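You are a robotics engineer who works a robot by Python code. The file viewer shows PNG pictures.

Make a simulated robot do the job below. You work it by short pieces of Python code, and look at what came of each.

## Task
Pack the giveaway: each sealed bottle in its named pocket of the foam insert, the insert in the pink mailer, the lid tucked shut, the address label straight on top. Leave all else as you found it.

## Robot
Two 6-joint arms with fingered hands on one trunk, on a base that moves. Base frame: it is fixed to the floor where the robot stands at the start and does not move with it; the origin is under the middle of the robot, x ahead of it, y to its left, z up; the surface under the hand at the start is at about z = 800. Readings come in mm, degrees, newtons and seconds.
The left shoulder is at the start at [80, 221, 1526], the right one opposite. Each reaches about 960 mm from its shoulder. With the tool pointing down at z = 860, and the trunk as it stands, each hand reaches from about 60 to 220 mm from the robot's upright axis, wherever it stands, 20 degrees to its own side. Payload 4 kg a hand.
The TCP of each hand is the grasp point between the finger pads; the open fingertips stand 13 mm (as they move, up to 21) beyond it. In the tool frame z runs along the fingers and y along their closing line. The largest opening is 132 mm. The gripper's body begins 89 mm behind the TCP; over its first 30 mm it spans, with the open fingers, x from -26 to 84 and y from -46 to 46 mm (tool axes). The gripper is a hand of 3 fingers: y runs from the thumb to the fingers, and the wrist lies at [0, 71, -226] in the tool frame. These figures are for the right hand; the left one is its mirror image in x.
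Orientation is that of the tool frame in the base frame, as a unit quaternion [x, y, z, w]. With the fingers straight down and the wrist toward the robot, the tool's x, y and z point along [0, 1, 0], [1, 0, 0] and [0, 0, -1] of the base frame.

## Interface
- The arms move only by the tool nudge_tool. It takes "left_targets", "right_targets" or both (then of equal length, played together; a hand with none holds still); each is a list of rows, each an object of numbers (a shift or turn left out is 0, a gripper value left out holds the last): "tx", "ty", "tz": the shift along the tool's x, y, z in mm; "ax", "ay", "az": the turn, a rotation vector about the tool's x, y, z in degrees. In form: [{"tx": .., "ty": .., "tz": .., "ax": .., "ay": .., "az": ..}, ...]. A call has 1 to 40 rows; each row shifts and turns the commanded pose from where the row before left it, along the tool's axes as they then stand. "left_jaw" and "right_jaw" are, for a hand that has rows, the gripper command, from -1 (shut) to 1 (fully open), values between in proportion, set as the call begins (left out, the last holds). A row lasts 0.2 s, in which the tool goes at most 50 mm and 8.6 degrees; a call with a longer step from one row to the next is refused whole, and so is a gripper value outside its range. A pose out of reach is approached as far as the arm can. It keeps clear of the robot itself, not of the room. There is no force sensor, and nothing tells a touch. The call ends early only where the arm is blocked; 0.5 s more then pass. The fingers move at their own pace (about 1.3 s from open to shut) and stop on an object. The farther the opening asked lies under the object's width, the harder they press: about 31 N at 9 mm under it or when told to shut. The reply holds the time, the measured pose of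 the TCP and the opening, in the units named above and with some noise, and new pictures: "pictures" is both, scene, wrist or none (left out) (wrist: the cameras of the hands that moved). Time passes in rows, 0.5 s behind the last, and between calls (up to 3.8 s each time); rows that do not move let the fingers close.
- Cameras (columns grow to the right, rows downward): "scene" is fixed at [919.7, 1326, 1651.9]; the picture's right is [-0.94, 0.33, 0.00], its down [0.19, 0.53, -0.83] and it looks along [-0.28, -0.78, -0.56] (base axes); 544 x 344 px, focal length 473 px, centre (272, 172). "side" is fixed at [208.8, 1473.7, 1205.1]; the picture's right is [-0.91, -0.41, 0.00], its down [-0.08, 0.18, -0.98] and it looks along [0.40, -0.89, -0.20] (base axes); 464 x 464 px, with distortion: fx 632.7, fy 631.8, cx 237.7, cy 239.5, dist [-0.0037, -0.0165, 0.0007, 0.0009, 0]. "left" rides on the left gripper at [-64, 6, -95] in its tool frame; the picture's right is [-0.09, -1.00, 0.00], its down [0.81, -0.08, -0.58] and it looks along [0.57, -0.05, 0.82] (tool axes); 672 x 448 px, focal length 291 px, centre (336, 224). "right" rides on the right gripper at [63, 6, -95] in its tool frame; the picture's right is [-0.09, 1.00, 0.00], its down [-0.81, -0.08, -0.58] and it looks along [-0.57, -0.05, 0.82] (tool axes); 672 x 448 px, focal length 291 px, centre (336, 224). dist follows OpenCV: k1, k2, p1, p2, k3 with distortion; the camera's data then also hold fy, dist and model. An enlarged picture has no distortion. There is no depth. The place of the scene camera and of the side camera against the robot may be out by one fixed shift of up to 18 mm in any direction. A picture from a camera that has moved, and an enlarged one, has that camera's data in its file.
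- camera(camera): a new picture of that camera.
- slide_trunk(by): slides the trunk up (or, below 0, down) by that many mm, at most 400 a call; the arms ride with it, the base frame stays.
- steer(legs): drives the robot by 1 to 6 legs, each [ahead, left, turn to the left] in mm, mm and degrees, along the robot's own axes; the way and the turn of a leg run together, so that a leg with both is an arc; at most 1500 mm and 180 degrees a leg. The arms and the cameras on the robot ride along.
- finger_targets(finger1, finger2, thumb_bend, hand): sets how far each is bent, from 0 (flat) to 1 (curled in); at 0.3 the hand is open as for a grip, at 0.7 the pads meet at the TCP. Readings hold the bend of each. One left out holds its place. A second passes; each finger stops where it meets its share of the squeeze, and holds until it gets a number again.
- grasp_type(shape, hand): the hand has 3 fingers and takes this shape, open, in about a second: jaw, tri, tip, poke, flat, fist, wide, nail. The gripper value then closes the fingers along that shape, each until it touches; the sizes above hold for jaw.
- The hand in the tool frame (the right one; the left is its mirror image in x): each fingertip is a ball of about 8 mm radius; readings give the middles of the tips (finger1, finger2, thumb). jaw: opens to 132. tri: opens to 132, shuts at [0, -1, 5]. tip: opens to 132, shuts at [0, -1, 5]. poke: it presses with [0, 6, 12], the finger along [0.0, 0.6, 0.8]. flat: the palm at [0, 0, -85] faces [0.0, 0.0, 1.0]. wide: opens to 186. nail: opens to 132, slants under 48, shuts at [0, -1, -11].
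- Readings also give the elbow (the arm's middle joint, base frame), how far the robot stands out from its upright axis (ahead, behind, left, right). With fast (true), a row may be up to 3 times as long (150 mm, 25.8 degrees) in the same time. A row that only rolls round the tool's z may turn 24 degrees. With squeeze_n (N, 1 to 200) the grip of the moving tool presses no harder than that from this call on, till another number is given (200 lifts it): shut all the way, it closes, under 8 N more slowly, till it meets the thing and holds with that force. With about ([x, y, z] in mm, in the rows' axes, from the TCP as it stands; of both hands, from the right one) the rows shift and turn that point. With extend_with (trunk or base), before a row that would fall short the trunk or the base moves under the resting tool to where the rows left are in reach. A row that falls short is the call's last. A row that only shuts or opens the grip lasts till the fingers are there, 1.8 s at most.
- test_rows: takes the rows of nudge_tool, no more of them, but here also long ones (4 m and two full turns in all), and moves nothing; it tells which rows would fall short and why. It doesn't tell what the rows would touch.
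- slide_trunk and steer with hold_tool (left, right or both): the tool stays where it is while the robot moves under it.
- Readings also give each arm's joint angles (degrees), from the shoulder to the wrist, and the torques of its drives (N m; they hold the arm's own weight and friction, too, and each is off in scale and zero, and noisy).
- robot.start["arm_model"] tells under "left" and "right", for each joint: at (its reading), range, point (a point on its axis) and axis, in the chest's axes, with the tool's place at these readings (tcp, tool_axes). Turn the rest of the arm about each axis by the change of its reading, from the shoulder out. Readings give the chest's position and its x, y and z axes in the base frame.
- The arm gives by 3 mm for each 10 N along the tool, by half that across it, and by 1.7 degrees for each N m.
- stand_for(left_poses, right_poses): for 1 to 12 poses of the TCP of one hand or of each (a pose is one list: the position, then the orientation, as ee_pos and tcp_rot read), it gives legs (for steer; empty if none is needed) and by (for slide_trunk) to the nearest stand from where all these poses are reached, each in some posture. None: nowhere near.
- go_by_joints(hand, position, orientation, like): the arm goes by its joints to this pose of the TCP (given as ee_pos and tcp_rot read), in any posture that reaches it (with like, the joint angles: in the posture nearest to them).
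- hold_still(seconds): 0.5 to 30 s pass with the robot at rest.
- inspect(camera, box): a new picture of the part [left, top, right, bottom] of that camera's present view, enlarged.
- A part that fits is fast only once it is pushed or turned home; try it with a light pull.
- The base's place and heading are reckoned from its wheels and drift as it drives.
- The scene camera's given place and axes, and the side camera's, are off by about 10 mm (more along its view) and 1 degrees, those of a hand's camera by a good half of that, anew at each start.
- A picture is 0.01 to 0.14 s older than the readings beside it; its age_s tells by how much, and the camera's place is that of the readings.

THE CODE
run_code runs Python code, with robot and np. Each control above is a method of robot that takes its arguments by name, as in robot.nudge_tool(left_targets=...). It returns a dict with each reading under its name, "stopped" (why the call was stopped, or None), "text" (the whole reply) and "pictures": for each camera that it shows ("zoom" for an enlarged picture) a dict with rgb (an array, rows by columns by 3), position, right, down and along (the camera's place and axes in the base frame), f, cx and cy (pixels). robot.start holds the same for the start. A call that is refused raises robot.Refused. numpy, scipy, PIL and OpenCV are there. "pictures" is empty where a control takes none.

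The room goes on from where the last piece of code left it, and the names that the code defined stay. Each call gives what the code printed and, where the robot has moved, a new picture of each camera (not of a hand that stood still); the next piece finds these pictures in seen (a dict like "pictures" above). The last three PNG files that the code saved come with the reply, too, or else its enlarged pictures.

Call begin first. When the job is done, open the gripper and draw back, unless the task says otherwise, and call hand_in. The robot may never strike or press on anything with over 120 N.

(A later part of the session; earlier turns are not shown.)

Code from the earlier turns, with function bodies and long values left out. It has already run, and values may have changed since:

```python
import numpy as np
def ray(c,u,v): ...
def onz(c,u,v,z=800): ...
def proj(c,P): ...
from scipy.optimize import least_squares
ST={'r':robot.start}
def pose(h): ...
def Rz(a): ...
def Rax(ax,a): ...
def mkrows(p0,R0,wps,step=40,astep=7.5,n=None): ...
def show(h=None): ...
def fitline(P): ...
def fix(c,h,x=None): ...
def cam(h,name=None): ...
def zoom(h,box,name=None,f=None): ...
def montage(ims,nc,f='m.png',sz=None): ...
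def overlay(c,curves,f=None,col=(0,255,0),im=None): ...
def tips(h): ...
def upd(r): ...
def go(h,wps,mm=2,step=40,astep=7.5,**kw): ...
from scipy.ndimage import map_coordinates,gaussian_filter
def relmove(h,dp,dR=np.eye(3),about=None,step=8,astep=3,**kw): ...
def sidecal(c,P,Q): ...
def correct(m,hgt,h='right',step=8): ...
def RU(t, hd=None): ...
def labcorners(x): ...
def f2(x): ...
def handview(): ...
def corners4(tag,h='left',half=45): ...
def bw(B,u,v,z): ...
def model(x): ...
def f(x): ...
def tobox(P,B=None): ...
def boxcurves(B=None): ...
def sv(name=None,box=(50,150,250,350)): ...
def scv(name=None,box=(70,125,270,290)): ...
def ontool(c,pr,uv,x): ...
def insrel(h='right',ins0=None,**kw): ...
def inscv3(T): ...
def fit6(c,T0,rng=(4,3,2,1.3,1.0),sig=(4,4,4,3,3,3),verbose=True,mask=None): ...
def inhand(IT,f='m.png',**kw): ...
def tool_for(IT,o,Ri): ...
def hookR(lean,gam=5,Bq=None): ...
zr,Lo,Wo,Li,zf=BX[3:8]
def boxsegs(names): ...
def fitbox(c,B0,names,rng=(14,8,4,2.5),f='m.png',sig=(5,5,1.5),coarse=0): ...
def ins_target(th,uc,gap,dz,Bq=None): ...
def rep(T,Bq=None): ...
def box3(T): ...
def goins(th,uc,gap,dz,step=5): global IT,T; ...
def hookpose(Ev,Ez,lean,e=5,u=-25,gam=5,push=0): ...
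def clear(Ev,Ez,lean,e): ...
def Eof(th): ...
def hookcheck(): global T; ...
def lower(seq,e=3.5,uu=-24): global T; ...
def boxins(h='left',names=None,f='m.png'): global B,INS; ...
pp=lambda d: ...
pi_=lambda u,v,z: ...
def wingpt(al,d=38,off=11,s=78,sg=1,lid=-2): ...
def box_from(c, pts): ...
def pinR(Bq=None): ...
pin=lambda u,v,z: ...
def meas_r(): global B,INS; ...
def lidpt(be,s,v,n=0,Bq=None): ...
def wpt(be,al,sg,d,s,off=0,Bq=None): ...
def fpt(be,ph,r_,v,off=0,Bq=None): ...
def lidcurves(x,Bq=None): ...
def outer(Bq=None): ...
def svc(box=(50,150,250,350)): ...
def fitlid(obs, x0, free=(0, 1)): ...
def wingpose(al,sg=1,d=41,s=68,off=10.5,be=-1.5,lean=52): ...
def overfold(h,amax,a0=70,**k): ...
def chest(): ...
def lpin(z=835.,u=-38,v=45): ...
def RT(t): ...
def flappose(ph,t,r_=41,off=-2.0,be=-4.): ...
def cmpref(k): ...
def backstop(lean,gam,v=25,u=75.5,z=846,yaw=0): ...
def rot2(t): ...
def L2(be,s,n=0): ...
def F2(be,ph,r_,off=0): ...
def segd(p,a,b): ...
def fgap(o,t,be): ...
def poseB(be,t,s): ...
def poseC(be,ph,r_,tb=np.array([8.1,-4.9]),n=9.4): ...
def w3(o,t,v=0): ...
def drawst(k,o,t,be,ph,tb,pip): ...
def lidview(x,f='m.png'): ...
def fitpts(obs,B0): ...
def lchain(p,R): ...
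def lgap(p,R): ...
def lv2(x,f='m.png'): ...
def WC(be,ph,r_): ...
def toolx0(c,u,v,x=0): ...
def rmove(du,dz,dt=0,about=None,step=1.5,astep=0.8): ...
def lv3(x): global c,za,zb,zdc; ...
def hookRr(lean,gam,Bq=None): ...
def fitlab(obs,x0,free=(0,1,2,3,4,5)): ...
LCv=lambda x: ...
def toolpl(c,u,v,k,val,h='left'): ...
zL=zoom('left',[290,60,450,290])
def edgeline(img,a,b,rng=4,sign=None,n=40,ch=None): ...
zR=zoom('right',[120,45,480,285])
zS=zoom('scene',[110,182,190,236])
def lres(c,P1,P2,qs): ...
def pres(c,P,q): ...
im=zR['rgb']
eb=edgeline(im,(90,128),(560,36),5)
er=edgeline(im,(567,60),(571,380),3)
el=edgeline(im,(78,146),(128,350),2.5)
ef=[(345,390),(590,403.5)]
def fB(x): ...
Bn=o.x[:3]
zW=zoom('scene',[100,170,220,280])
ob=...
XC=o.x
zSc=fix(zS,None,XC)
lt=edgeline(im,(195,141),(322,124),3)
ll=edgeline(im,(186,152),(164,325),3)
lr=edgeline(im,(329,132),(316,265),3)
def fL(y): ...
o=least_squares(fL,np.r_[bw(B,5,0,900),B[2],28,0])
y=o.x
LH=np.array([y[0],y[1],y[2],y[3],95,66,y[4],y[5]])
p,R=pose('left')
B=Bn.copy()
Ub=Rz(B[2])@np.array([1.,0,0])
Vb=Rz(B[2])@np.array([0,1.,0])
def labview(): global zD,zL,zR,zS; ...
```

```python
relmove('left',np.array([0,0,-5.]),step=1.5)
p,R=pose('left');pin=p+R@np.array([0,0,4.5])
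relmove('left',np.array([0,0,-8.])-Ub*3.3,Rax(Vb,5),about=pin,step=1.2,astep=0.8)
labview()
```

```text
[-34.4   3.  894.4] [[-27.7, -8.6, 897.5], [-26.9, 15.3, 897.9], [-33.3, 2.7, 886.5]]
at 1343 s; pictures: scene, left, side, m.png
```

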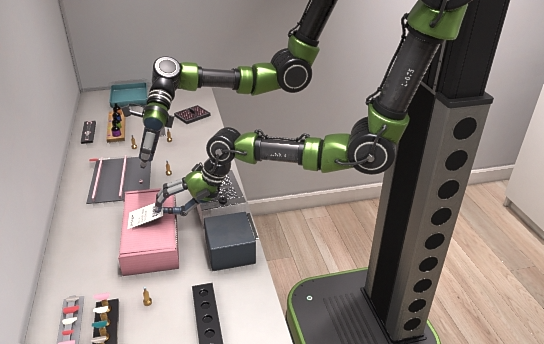

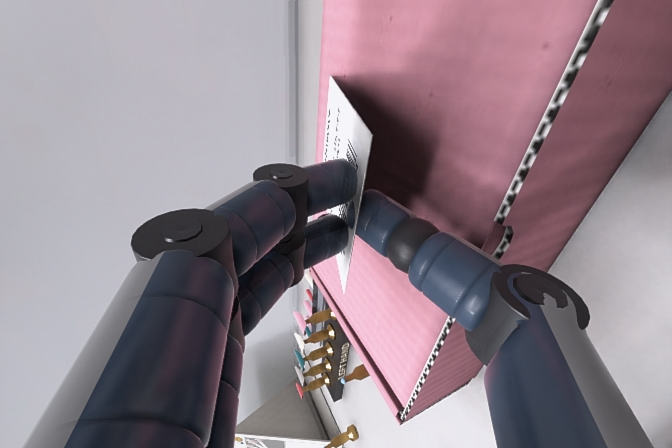

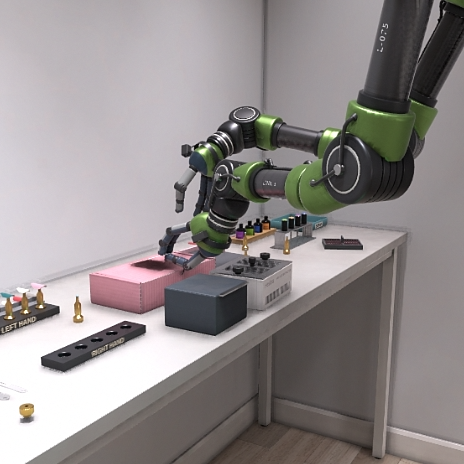

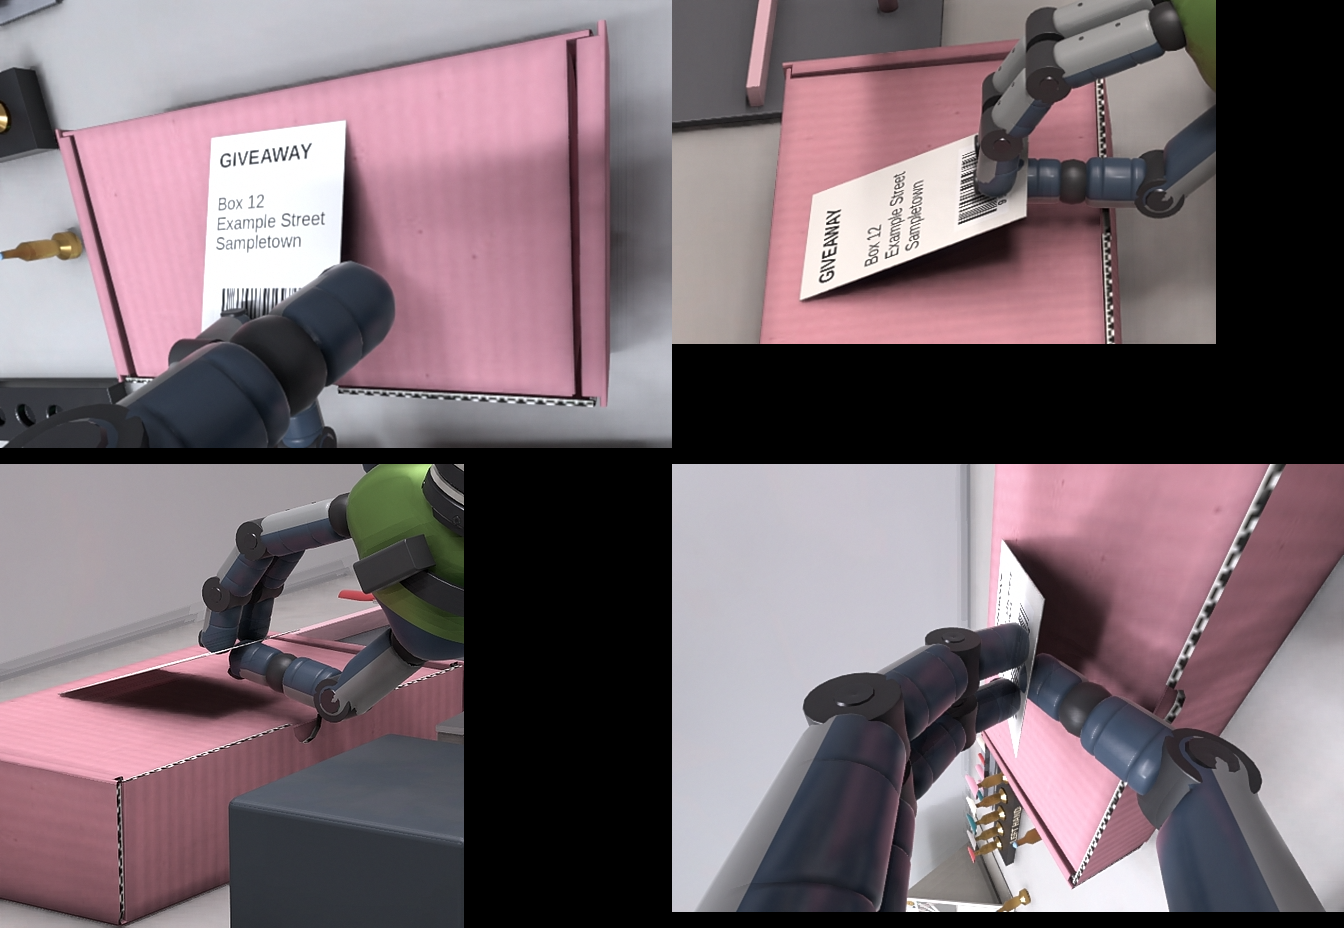

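```python
p,R=pose('left');pin=p+R@np.array([0,0,4.5]);print(np.degrees(np.arcsin(-R[2,2])))
relmove('left',np.array([0,0,-4.])-Ub*1.4,Rax(Vb,10),about=pin,step=1.2,astep=1.0)
labview()
def fitlabR(z,cL,cR,lft,rgt,y0):
    im=z['rgb'];cL=np.array(cL,float);cR=np.array(cR,float)
    lt=edgeline(im,cL+(cR-cL)*.06,cL+(cR-cL)*.94,4);ll=edgeline(im,cL+(np.array(lft)-cL)*.06,lft,5);lr=edgeline(im,cR+(np.array(rgt)-cR)*.06,rgt,5)
    def mk(y):
        R_=Rz(B[2]+y[2])@Rax([0,1,0],y[3]);c0=bw(B,y[0],y[1],864.0);return np.array([c0+R_@np.array([-a,b,0]) for a,b in ((0,33),(0,-33),(95,-33),(95,33))])
    def f(y):
        C=mk(y);return lres(z,C[0],C[1],lt)+lres(z,C[0],C[3],ll)+lres(z,C[1],C[2],lr)
    o=least_squares(f,y0);print('far u, v, yaw, tilt',o.x.round(2).tolist(),np.round(o.fun,2));return o.x,mk(o.x)
```

```text
26.914899129443768
[-34.4   0.8 892.1] [[-27.2, -10.8, 894.0], [-26.6, 13.6, 895.2], [-36.2, 0.4, 883.2]]
at 1346 s; pictures: scene, left, side, m.png
```

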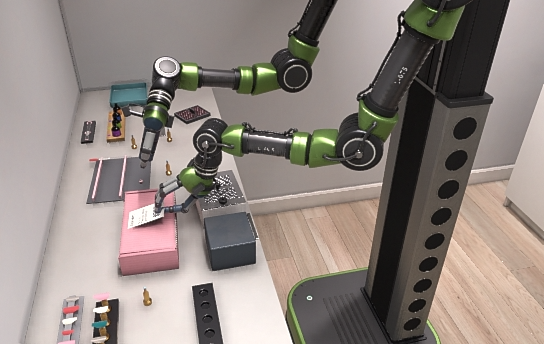

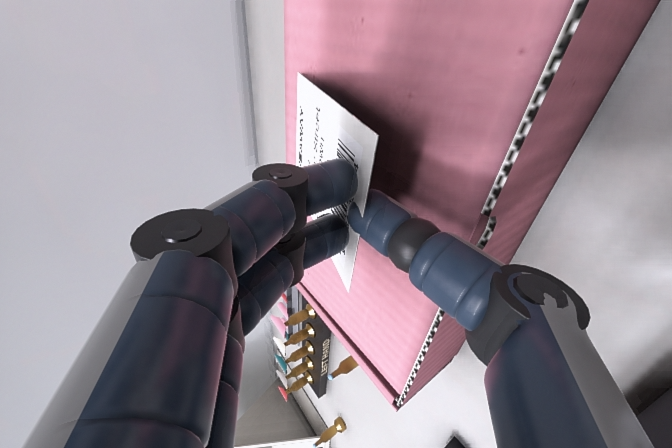

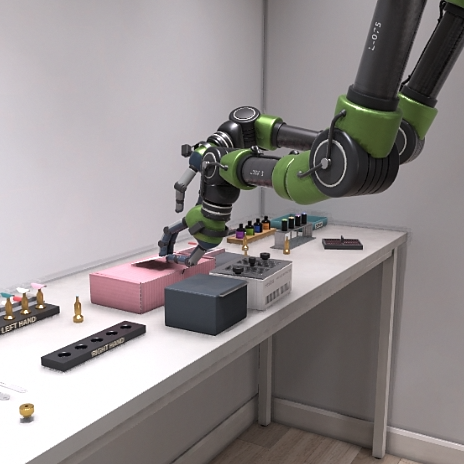

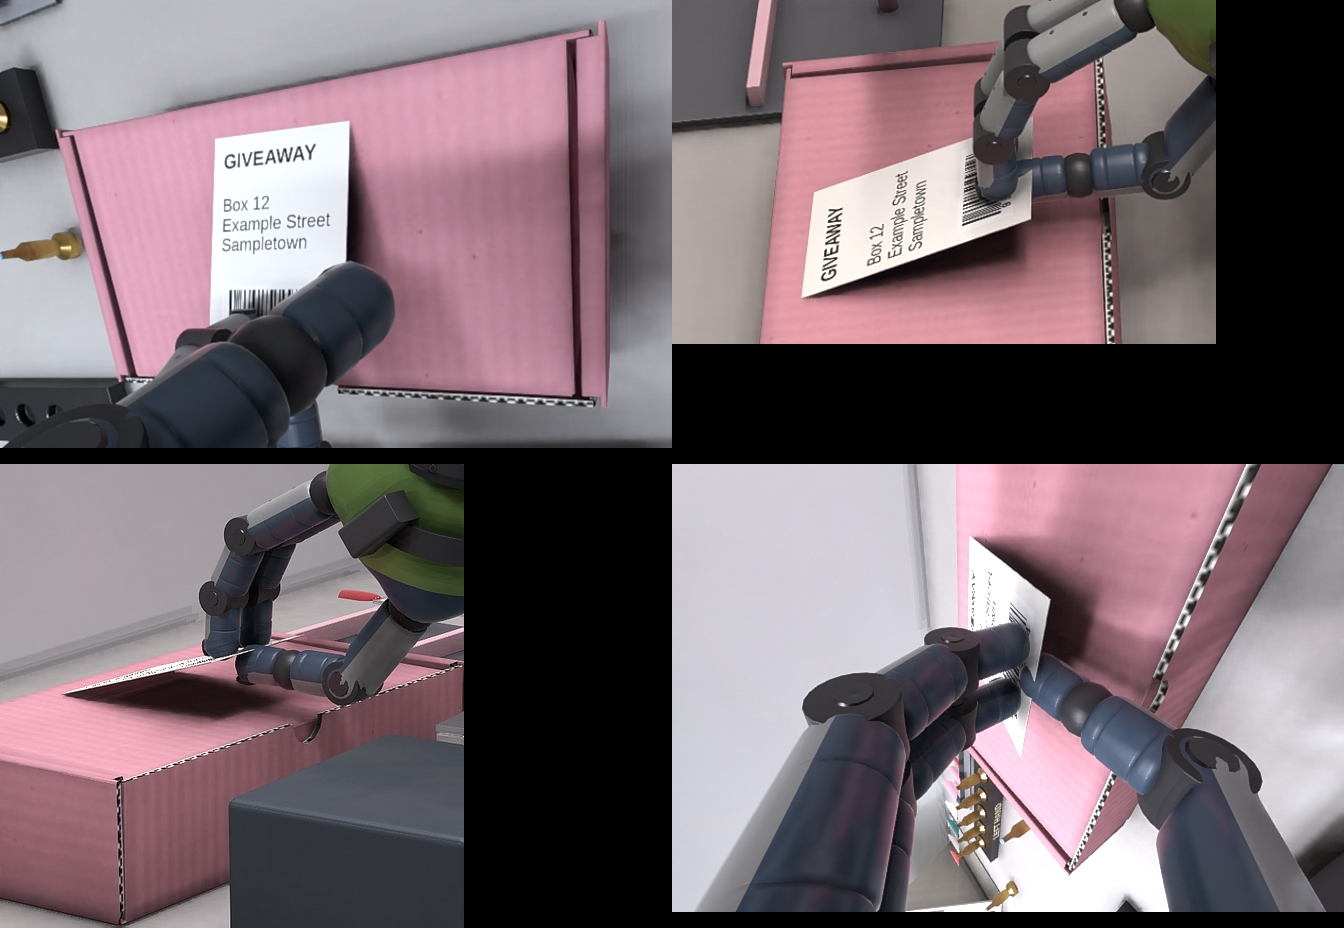

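```python
y,C=fitlabR(zR,(215,139),(349,121),(210,315),(346,255),[48,0,0,17])
RPn=hookRr(20,15);TT=np.array([0,-9.,4.2])
tilt=np.radians(y[3]);d=14
pinc=bw(B,y[0]-d*np.cos(tilt)+9*np.sin(tilt),y[1],864.3+d*np.sin(tilt)+9*np.cos(tilt));print(tobox(pinc,B))
pp=pinc-RPn@TT
print({nm:tobox(pp+RPn@np.array(t),B).round(0).tolist() for nm,t in dict(f1=[12,74,5],f2=[-12,74,5],pip=[0,-46,-38],palm=[0,0,-85],b1=[-28,-46,-89],cam=[63,6,-95],wr=[0,71,-226]).items()})
p,R=pose('left');print({nm:tobox(p+R@np.array(t),B).round(0).tolist() for nm,t in dict(dip=[12,28,-12],pip=[12,46,-38],palm=[0,0,-85],top=[0,46,-89],cam=[-64,6,-95],wr=[0,71,-226]).items()})
t=robot.test_rows(right_targets=mkrows(*pose('right'),[(pp+Ub*10+[0,0,50],RPn),(pp,RPn)],30,5));print(t['text'])
```

```text
far u, v, yaw, tilt [50.8, -0.88, -1.32, 17.03] [-0.   0.   0.2  0.1  0.  -0.2]
[ 40.   -0.9 877. ]
{'f1': [52.0, -80.0, 851.0], 'f2': [29.0, -78.0, 845.0], 'pip': [29.0, 20.0, 928.0], 'palm': [17.0, -39.0, 955.0], 'b1': [-11.0, 6.0, 967.0], 'cam': [75.0, -53.0, 977.0], 'wr': [-20.0, -152.0, 1059.0]}
{'dip': [-27.0, 13.0, 922.0], 'pip': [-37.0, 13.0, 952.0], 'palm': [-103.0, 1.0, 943.0], 'top': [-78.0, 0.0, 982.0], 'cam': [-107.0, -64.0, 953.0], 'wr': [-173.0, -0.0, 1084.0]}
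every row is in reach
right fingertips at the last pose, as now bent (base frame): [[933.0, 249.0, 850.0], [910.0, 255.0, 844.0], [933.0, 329.0, 876.0]]
at 1346 s; pictures: scene, side
```

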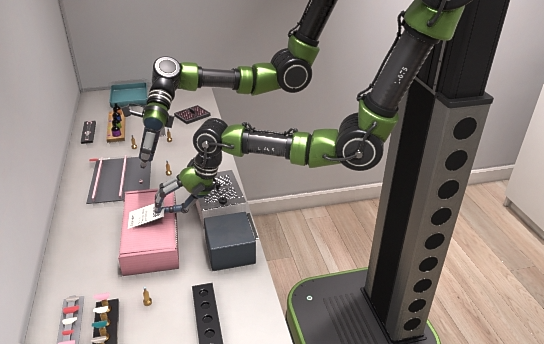

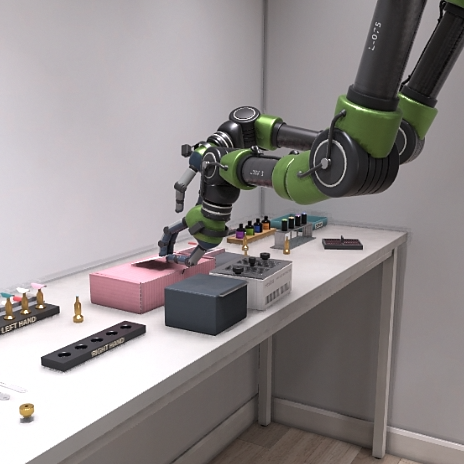

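```python
r=upd(robot.finger_targets(finger1=0.75,finger2=0.55,thumb_bend=0.45,hand='right'));print(r['right_fingertips'])
relmove('left',Vb*0.8,Rz(1.2),about=bw(B,0,0,880),step=1,astep=0.4)
labview()
```

```text
[[11.9, 1.3, 0.8], [-11.7, 32.9, 4.8], [0.0, -50.8, 4.7]]
[-35.3   2.2 891. ] [[-27.9, -9.3, 892.8], [-28.7, 14.2, 894.4], [-37.2, 1.7, 882.2]]
at 1349 s; pictures: scene, right, side, m.png
```

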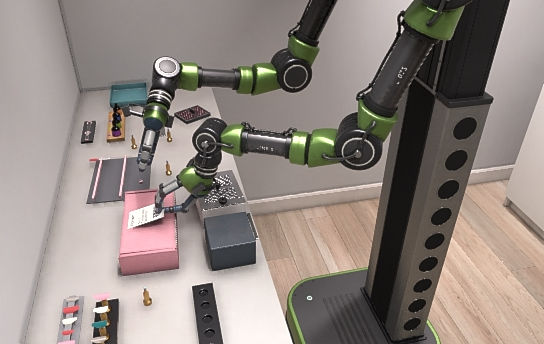

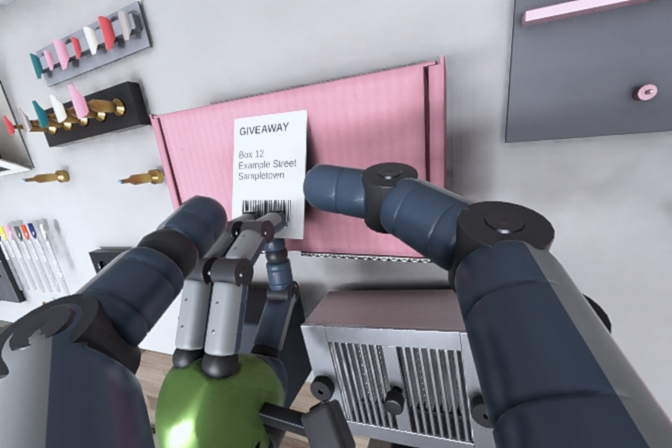

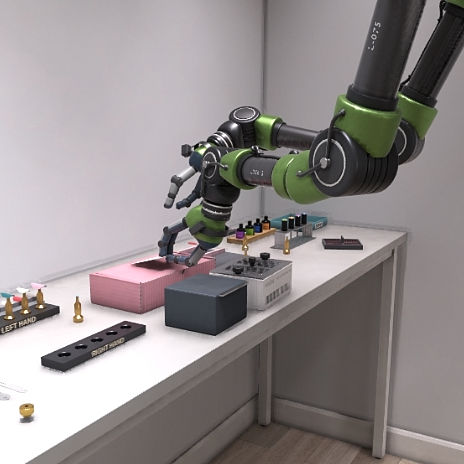

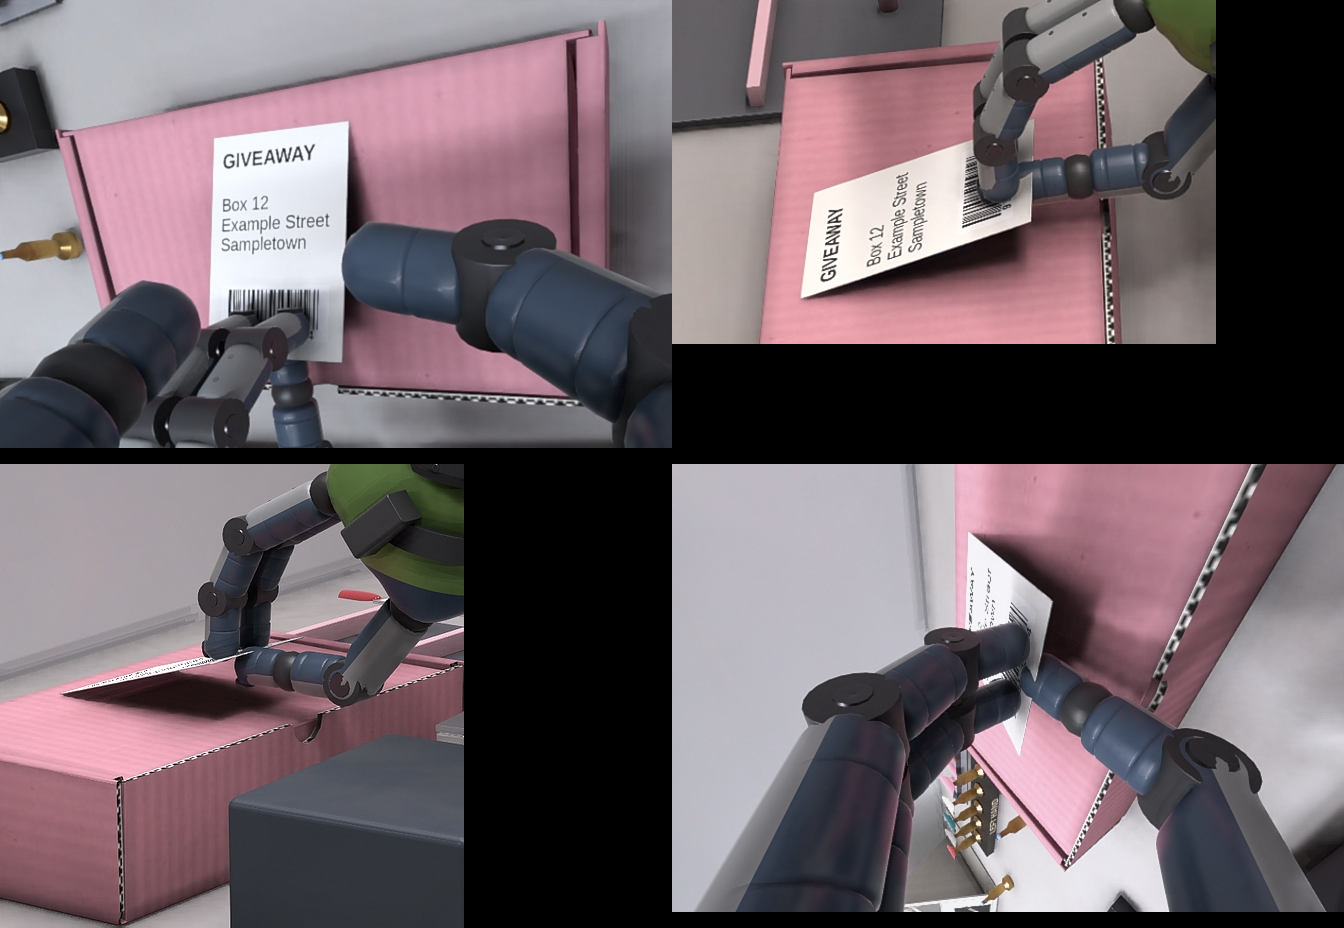

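```python
y,C=fitlabR(zR,(214,138),(348,121),(209,310),(345,245),y)
lt=edgeline(zR['rgb'],(220,137),(342,122),3);print([tobox(onz(zR,*q,864),B).round(2) for q in lt],[tobox(onz(zR,*q,864),B).round(2) for q in edgeline(zR['rgb'],(180,110),(400,67),3)])
RPn=hookRr(22,12);TT=np.array([-12,33.,4.8])
tilt=np.radians(y[3]);d=14
pinc=bw(B,y[0]-d*np.cos(tilt)+8*np.sin(tilt),y[1],864.3+d*np.sin(tilt)+8*np.cos(tilt));print(tobox(pinc,B))
pp=pinc-RPn@TT
print({nm:tobox(pp+RPn@np.array(t),B).round(0).tolist() for nm,t in dict(f1=[12,1.3,.8],f2=TT,th=[0,-51,4.7],pip=[0,-55,-38],f2pip=[-12,50,-45],palm=[0,0,-85],b1=[-28,-46,-89],b2=[-28,0,-100],cam=[63,6,-95],wr=[0,71,-226]).items()})
go('right',[(pp+Ub*15-Vb*30+[0,0,70],RPn),(pp+Ub*3+[0,0,25],RPn)],step=12,astep=3)
upd(robot.hold_still(seconds=0.8));show('right');print([tobox(t,B).round(1).tolist() for t in tips('right')])
```

```text
far u, v, yaw, tilt [50.88, -0.39, -1.61, 16.53] [-0.   0.   0.2  0.1 -0.  -0.3]
[array([ 51.7,  29.4, 864. ]), array([ 50. , -30.5, 864. ])] [array([ 65.7,  48.4, 864. ]), array([ 65.6, -57. , 864. ])]
[ 39.7  -0.4 876. ]
{'f1': [62.0, 26.0, 896.0], 'f2': [40.0, -0.0, 876.0], 'th': [51.0, 77.0, 910.0], 'pip': [43.0, 65.0, 950.0], 'f2pip': [29.0, -34.0, 915.0], 'palm': [33.0, -4.0, 972.0], 'b1': [5.0, 40.0, 988.0], 'b2': [2.0, -7.0, 980.0], 'cam': [92.0, -18.0, 991.0], 'wr': [3.0, -121.0, 1073.0]}
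right [951.2 355.3 918. ] z [0.257, 0.329, -0.909] y [-0.138, -0.918, -0.371] w 36.0 q [-11.3, 39.5, 0.0, 37.4, 65.9, -62.6, 76.2]
[[64.7, 27.5, 921.9], [42.4, -0.1, 899.2], [53.9, 76.7, 932.6]]
at 1354 s; pictures: scene, right, side
```

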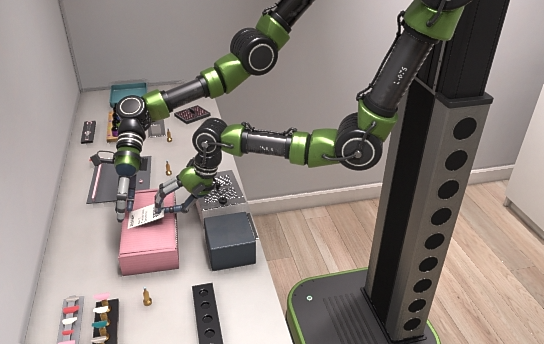

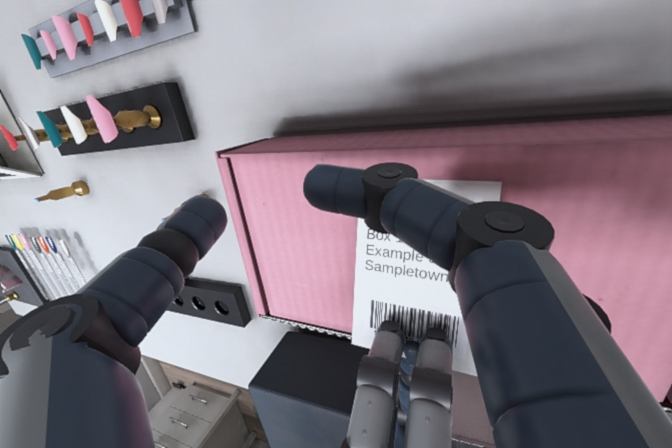

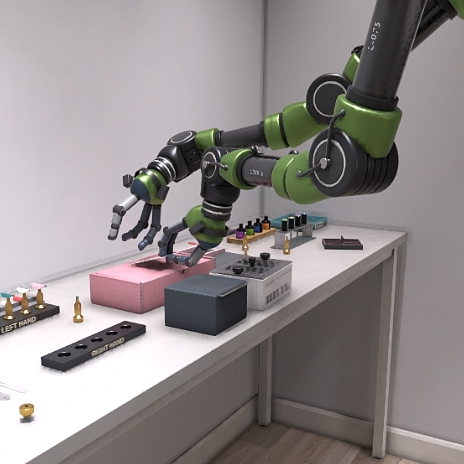

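```python
go('right',[(pp+Ub*10-Vb*30+[0,0,70],RPn),(bw(B,-5,-95,975),hookRr(20,20))],step=15,astep=3)
relmove('left',-Vb*2.3,step=0.8)
labview()
def skew(z,cL,cR,hb=((180,110),(400,67))):
    cL=np.array(cL,float);cR=np.array(cR,float)
    a=[tobox(onz(z,*q,864),B) for q in edgeline(z['rgb'],cL+(cR-cL)*.06,cL+(cR-cL)*.94,5)];b=[tobox(onz(z,*q,864),B) for q in edgeline(z['rgb'],*hb,6)]
    an=lambda a:-np.degrees(np.arctan2(a[0][0]-a[1][0],a[0][1]-a[1][1]))
    print(np.round(a,1).tolist(),np.round(b,1).tolist(),'skew',round(an(a)-an(b),2))
skew(zR,(214,138),(348,121))
```

```text
[-34.5   0.7 892.4] [[-26.1, -11.3, 895.4], [-26.3, 12.4, 895.1], [-36.4, 0.2, 883.6]]
[[45.7, 26.0, 864.0], [44.7, -32.2, 864.0]] [[62.3, 46.1, 864.0], [62.8, -59.5, 864.0]] skew -1.24
at 1358 s; pictures: scene, right, side, m.png
```

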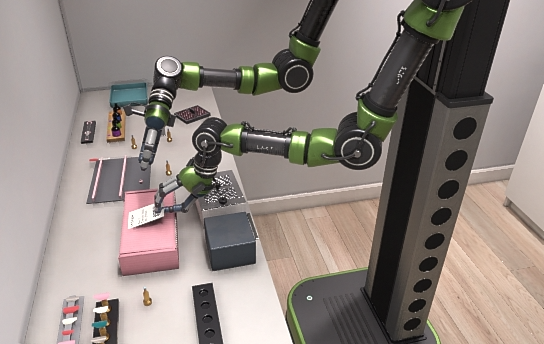

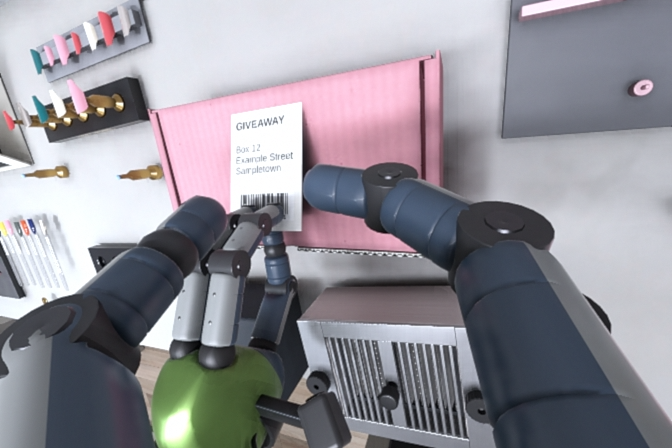

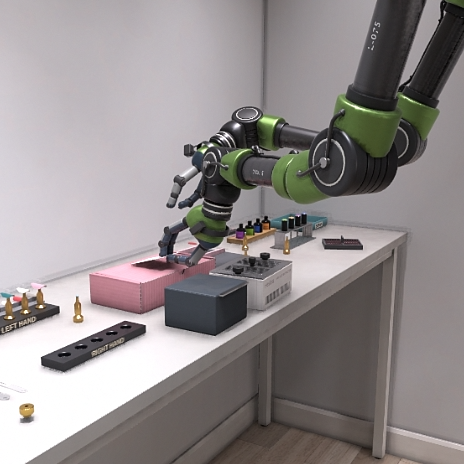

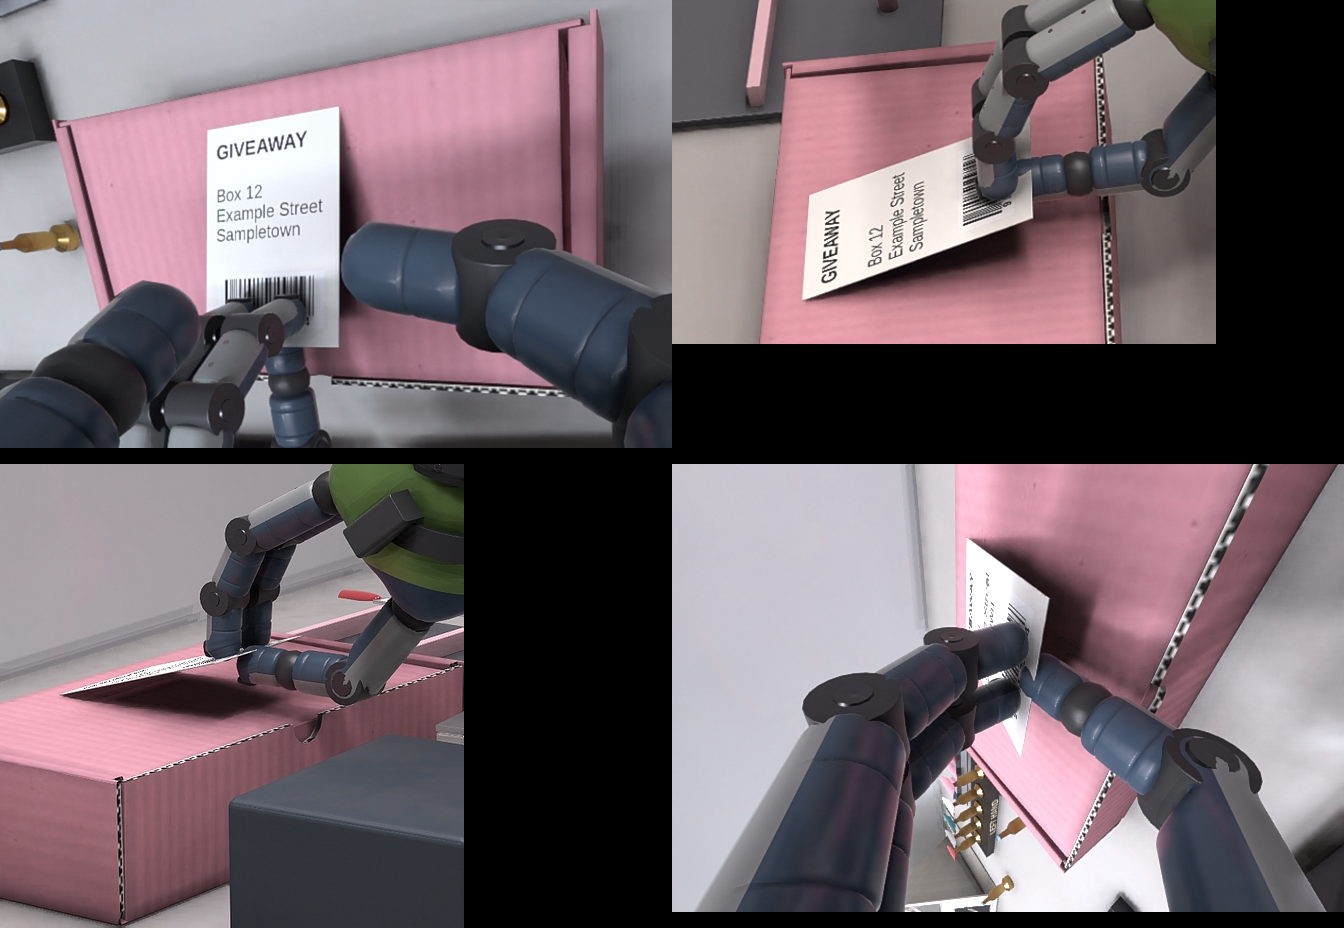

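```python
skew(zR,(207,130),(339,107),hb=((150,107),(480,38)))
skew(zR,(207,130),(339,107),hb=((100,117),(540,25)))
# side edges: direction on the lid when laid flat
def side(z,a,b,tilt):
    out=[]
    for q in edgeline(z['rgb'],a,b,4):
        o,d=ray(z,*q);n=Rz(B[2])@np.array([np.sin(np.radians(tilt)),0,np.cos(np.radians(tilt))]);P0=bw(B,51,0,864)
        out.append(tobox(o+d*((P0-o)@n)/(d@n),B))
    return np.round(out,1).tolist(),round(np.degrees(np.arctan2(out[0][1]-out[1][1],np.linalg.norm((out[0]-out[1])[[0,2]]))),2)
print(side(zR,(207,140),(207,300),16.5),side(zR,(339,120),(338,335),16.5))
print([tobox(onz(zS,*q,864),B).round(1) for q in edgeline(zS['rgb'],(132,290),(137,200),3)],[tobox(onz(zS,*q,864),B).round(1) for q in edgeline(zS['rgb'],(89,330),(110,100),3)])
```

```text
[[51.6, 28.9, 864.0], [52.2, -29.0, 864.0]] [[65.9, 62.9, 864.0], [65.9, -90.0, 864.0]] skew 0.53
[[51.6, 28.9, 864.0], [52.2, -29.0, 864.0]] [[65.9, 94.6, 864.0], [65.9, -110.4, 864.0]] skew 0.53
([[47.3, 33.5, 865.1], [-20.1, 32.4, 885.1]], np.float64(0.91)) ([[46.9, -32.6, 865.2], [-34.1, -33.7, 889.2]], np.float64(0.77))
[array([ 50.3,  26.1, 864. ]), array([ 50.7, -30.7, 864. ])] [array([ 64.6,  47.5, 864. ]), array([  64.3, -101.4,  864. ])]
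at 1358 s; pictures: none, as the robot has not moved
```

```python
go('right',[(pp+Ub*10-Vb*30+[0,0,70],RPn),(pp+Ub*1+[0,0,25],RPn)],step=15,astep=3)
go('right',[(pp+Ub*0.5+[0,0,6],RPn)],step=4)
def pinview():
    upd(robot.hold_still(seconds=0.6));global zR,zS,zL,zD
    zS=fix(zoom('scene',[110,182,190,236]),None,XC);zD=zoom('side',[120,225,200,305]);zL=zoom('left',[240,50,450,290]);zR=cam('right')
    montage([overlay(zL,[]),overlay(zS,[]),overlay(zD,[]),overlay(zR,[])],2,'m.png');print('R',tobox(tips('right')[1],B).round(1),'L',[tobox(t,B).round(1).tolist() for t in tips('left')],ST['r']['right_fingertips'][1])
pinview()
```

```text
R [ 40.4   1.6 883. ] L [[-25.9, -11.1, 895.3], [-26.1, 12.6, 895.0], [-36.2, 0.5, 883.5]] [-11.7, 32.9, 4.8]
at 1364 s; pictures: scene, right, side, m.png
```

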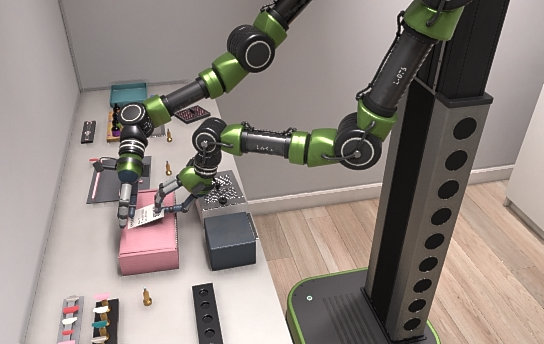

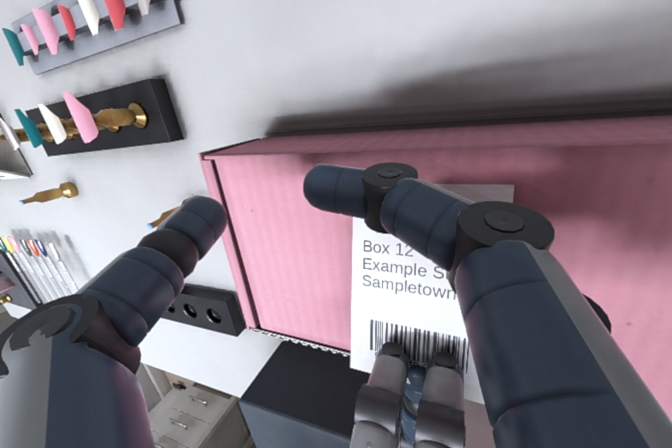

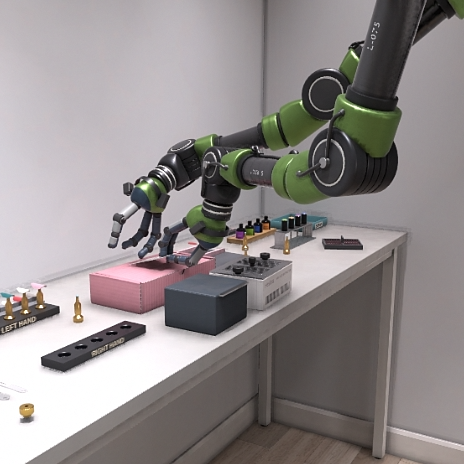

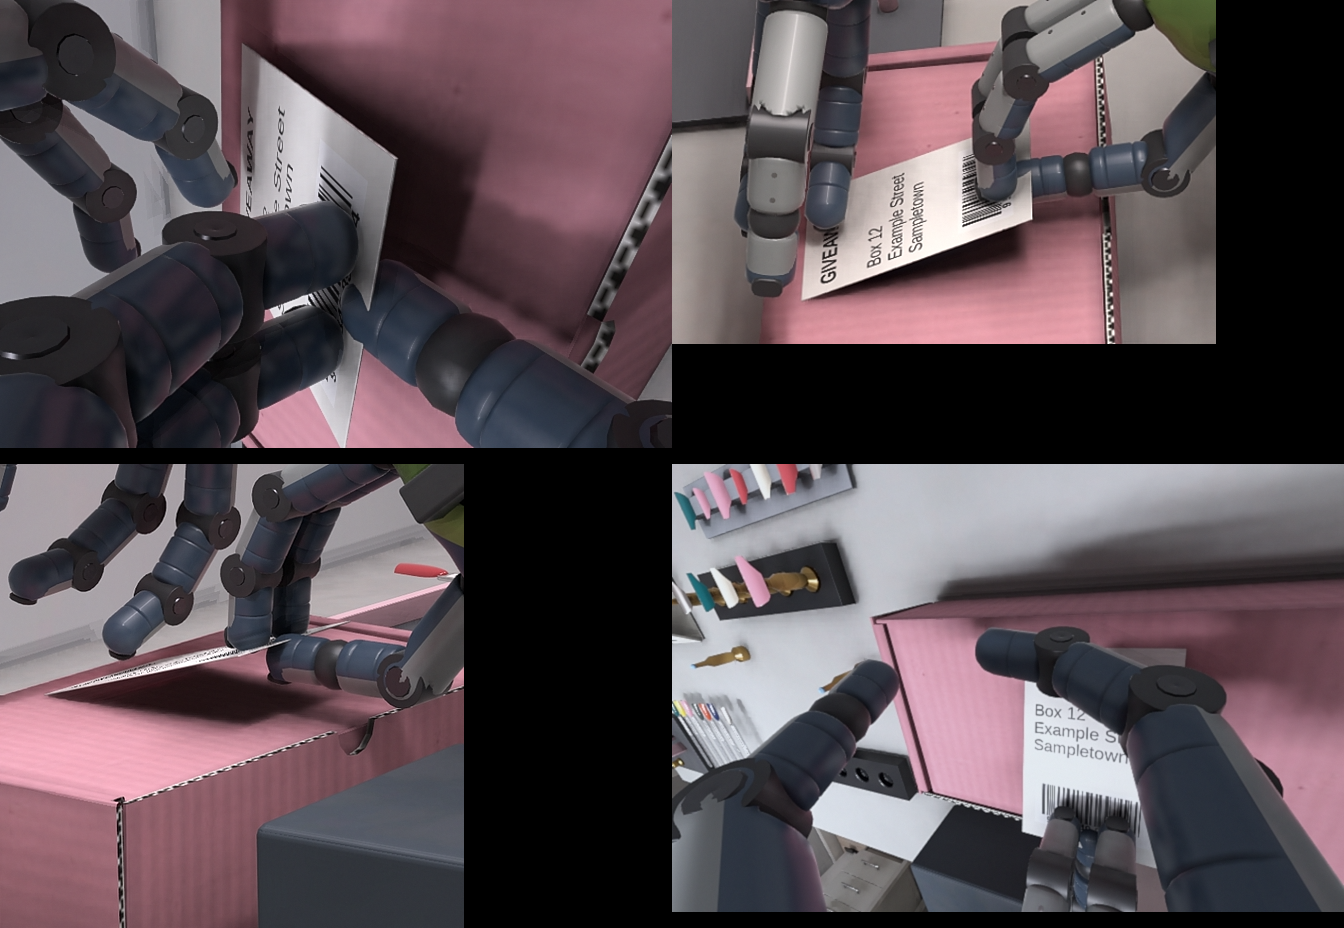

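```python
ims=[]
for dz in (-2.5,-1.5,-1.5):
    relmove('right',np.array([0,0,dz]),step=1);upd(robot.hold_still(seconds=0.6))
    ims.append(overlay(zoom('side',[125,240,165,280]),[]));ims.append(overlay(zoom('left',[280,110,350,180]),[]));print(tobox(tips('right')[1],B).round(1),ST['r']['right_fingertips'][1],ST['r']['right_joint torques'])
montage([i.resize((448,448)) if i.size[0]<500 else i.crop((112,0,560,448)) for i in ims[::2]+ims[1::2]],3,'m.png')
```

```text
[ 40.8   2.4 879.2] [-11.7, 32.9, 4.8] [-0.79, 20.5, -0.23, 8.95, 0.74, 0.29, 0.09]
[ 41.1   3.7 877.7] [-11.4, 33.3, 4.6] [-0.69, 19.3, -0.51, 8.09, 0.54, 0.42, 0.28]
[ 41.2   2.7 876.9] [-11.8, 33.0, 6.3] [-0.54, 17.77, 0.17, 6.16, 0.17, 0.22, 0.35]
at 1369 s; pictures: scene, right, side, m.png
```

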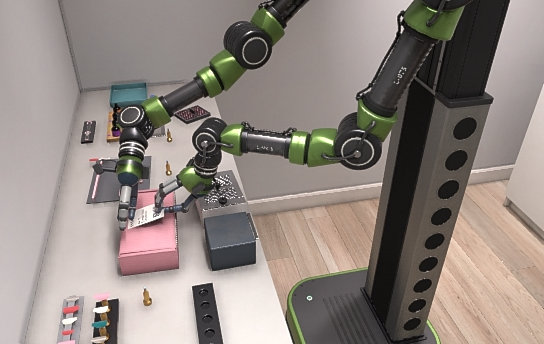

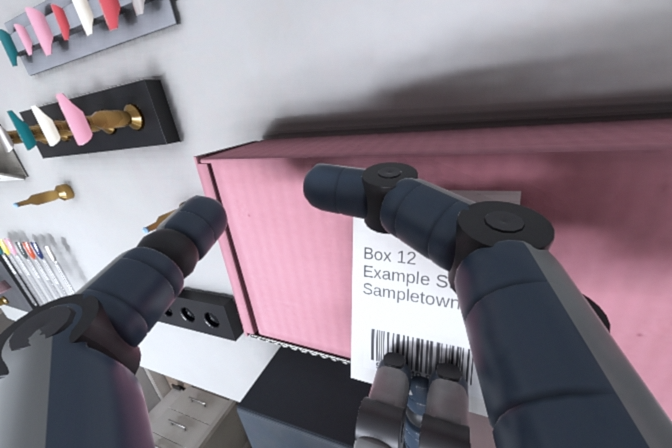

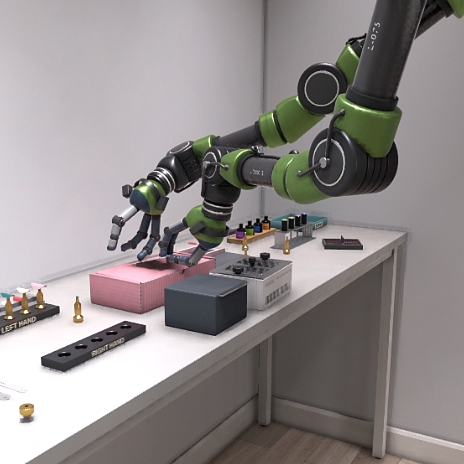

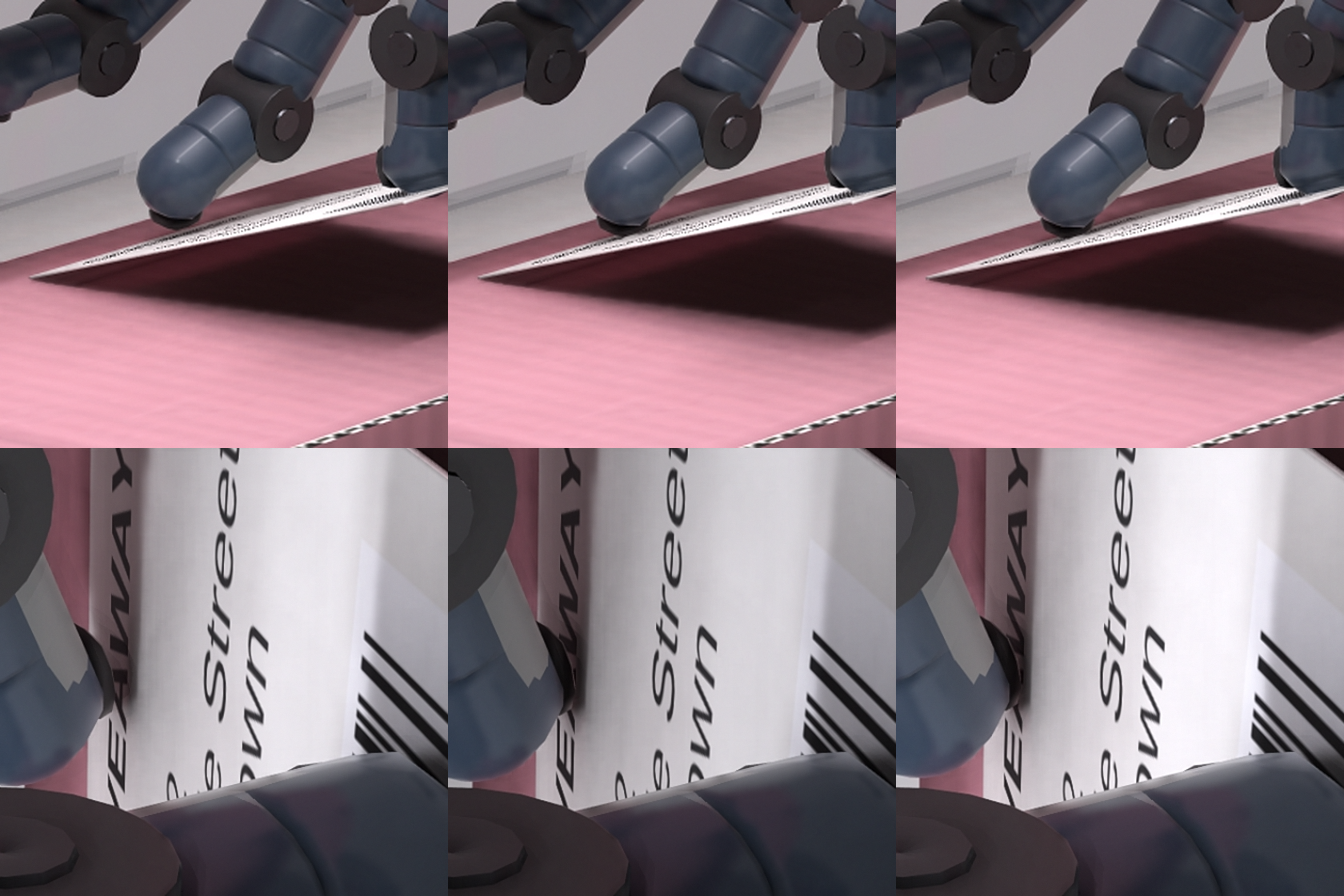

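```python
r=upd(robot.finger_targets(finger1=0.58,finger2=0.58,hand='left'));print(r['left_fingertips'])
pinview()
```

```text
[[-12.4, 16.5, 5.3], [12.6, 16.0, 5.2], [-0.5, -8.2, 3.8]]
R [ 41.7   3.1 877. ] L [[-14.2, -13.1, 908.7], [-16.0, 10.7, 908.3], [-37.0, -1.9, 882.6]] [-11.5, 32.2, 6.4]
at 1371 s; pictures: scene, left, side, m.png
```

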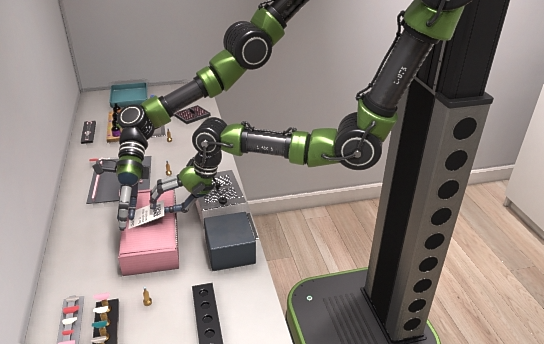

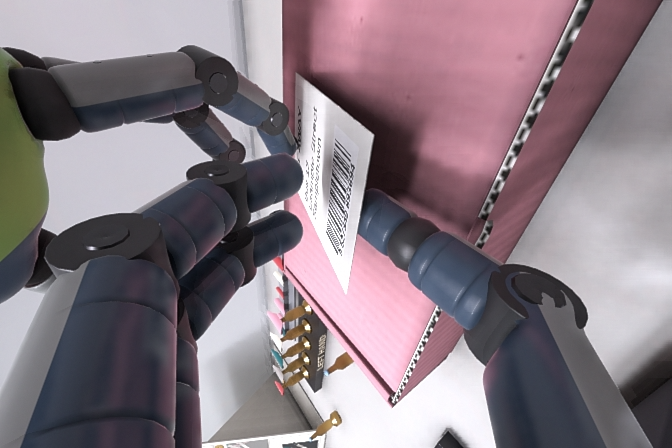

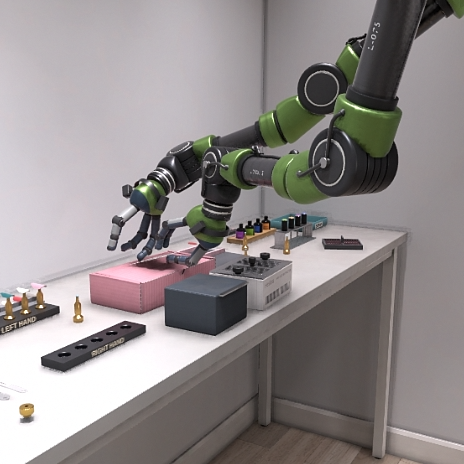

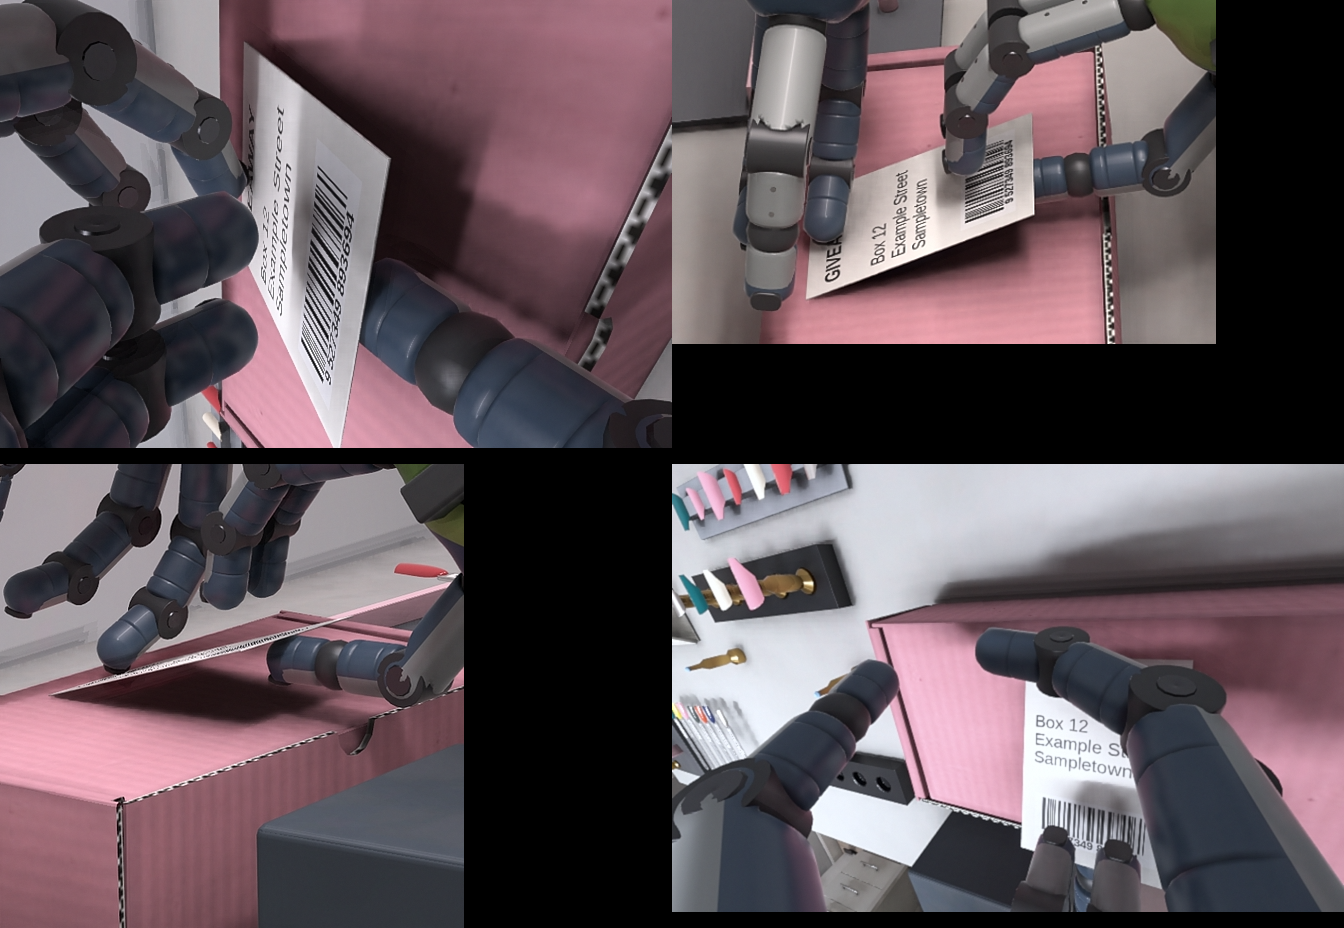

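```python
relmove('left',-Ub*2+np.array([0,0,-3.5]),step=1.2)
relmove('right',np.array([0,0,-0.7]),step=1)
relmove('left',-Ub*8,step=1.2)
pinview()
```

```text
R [ 41.    6.6 875.3] L [[-21.2, -11.9, 906.7], [-23.0, 11.6, 907.1], [-46.2, -1.6, 878.5]] [-12.2, 28.6, 7.2]
at 1376 s; pictures: scene, left, side, m.png
```

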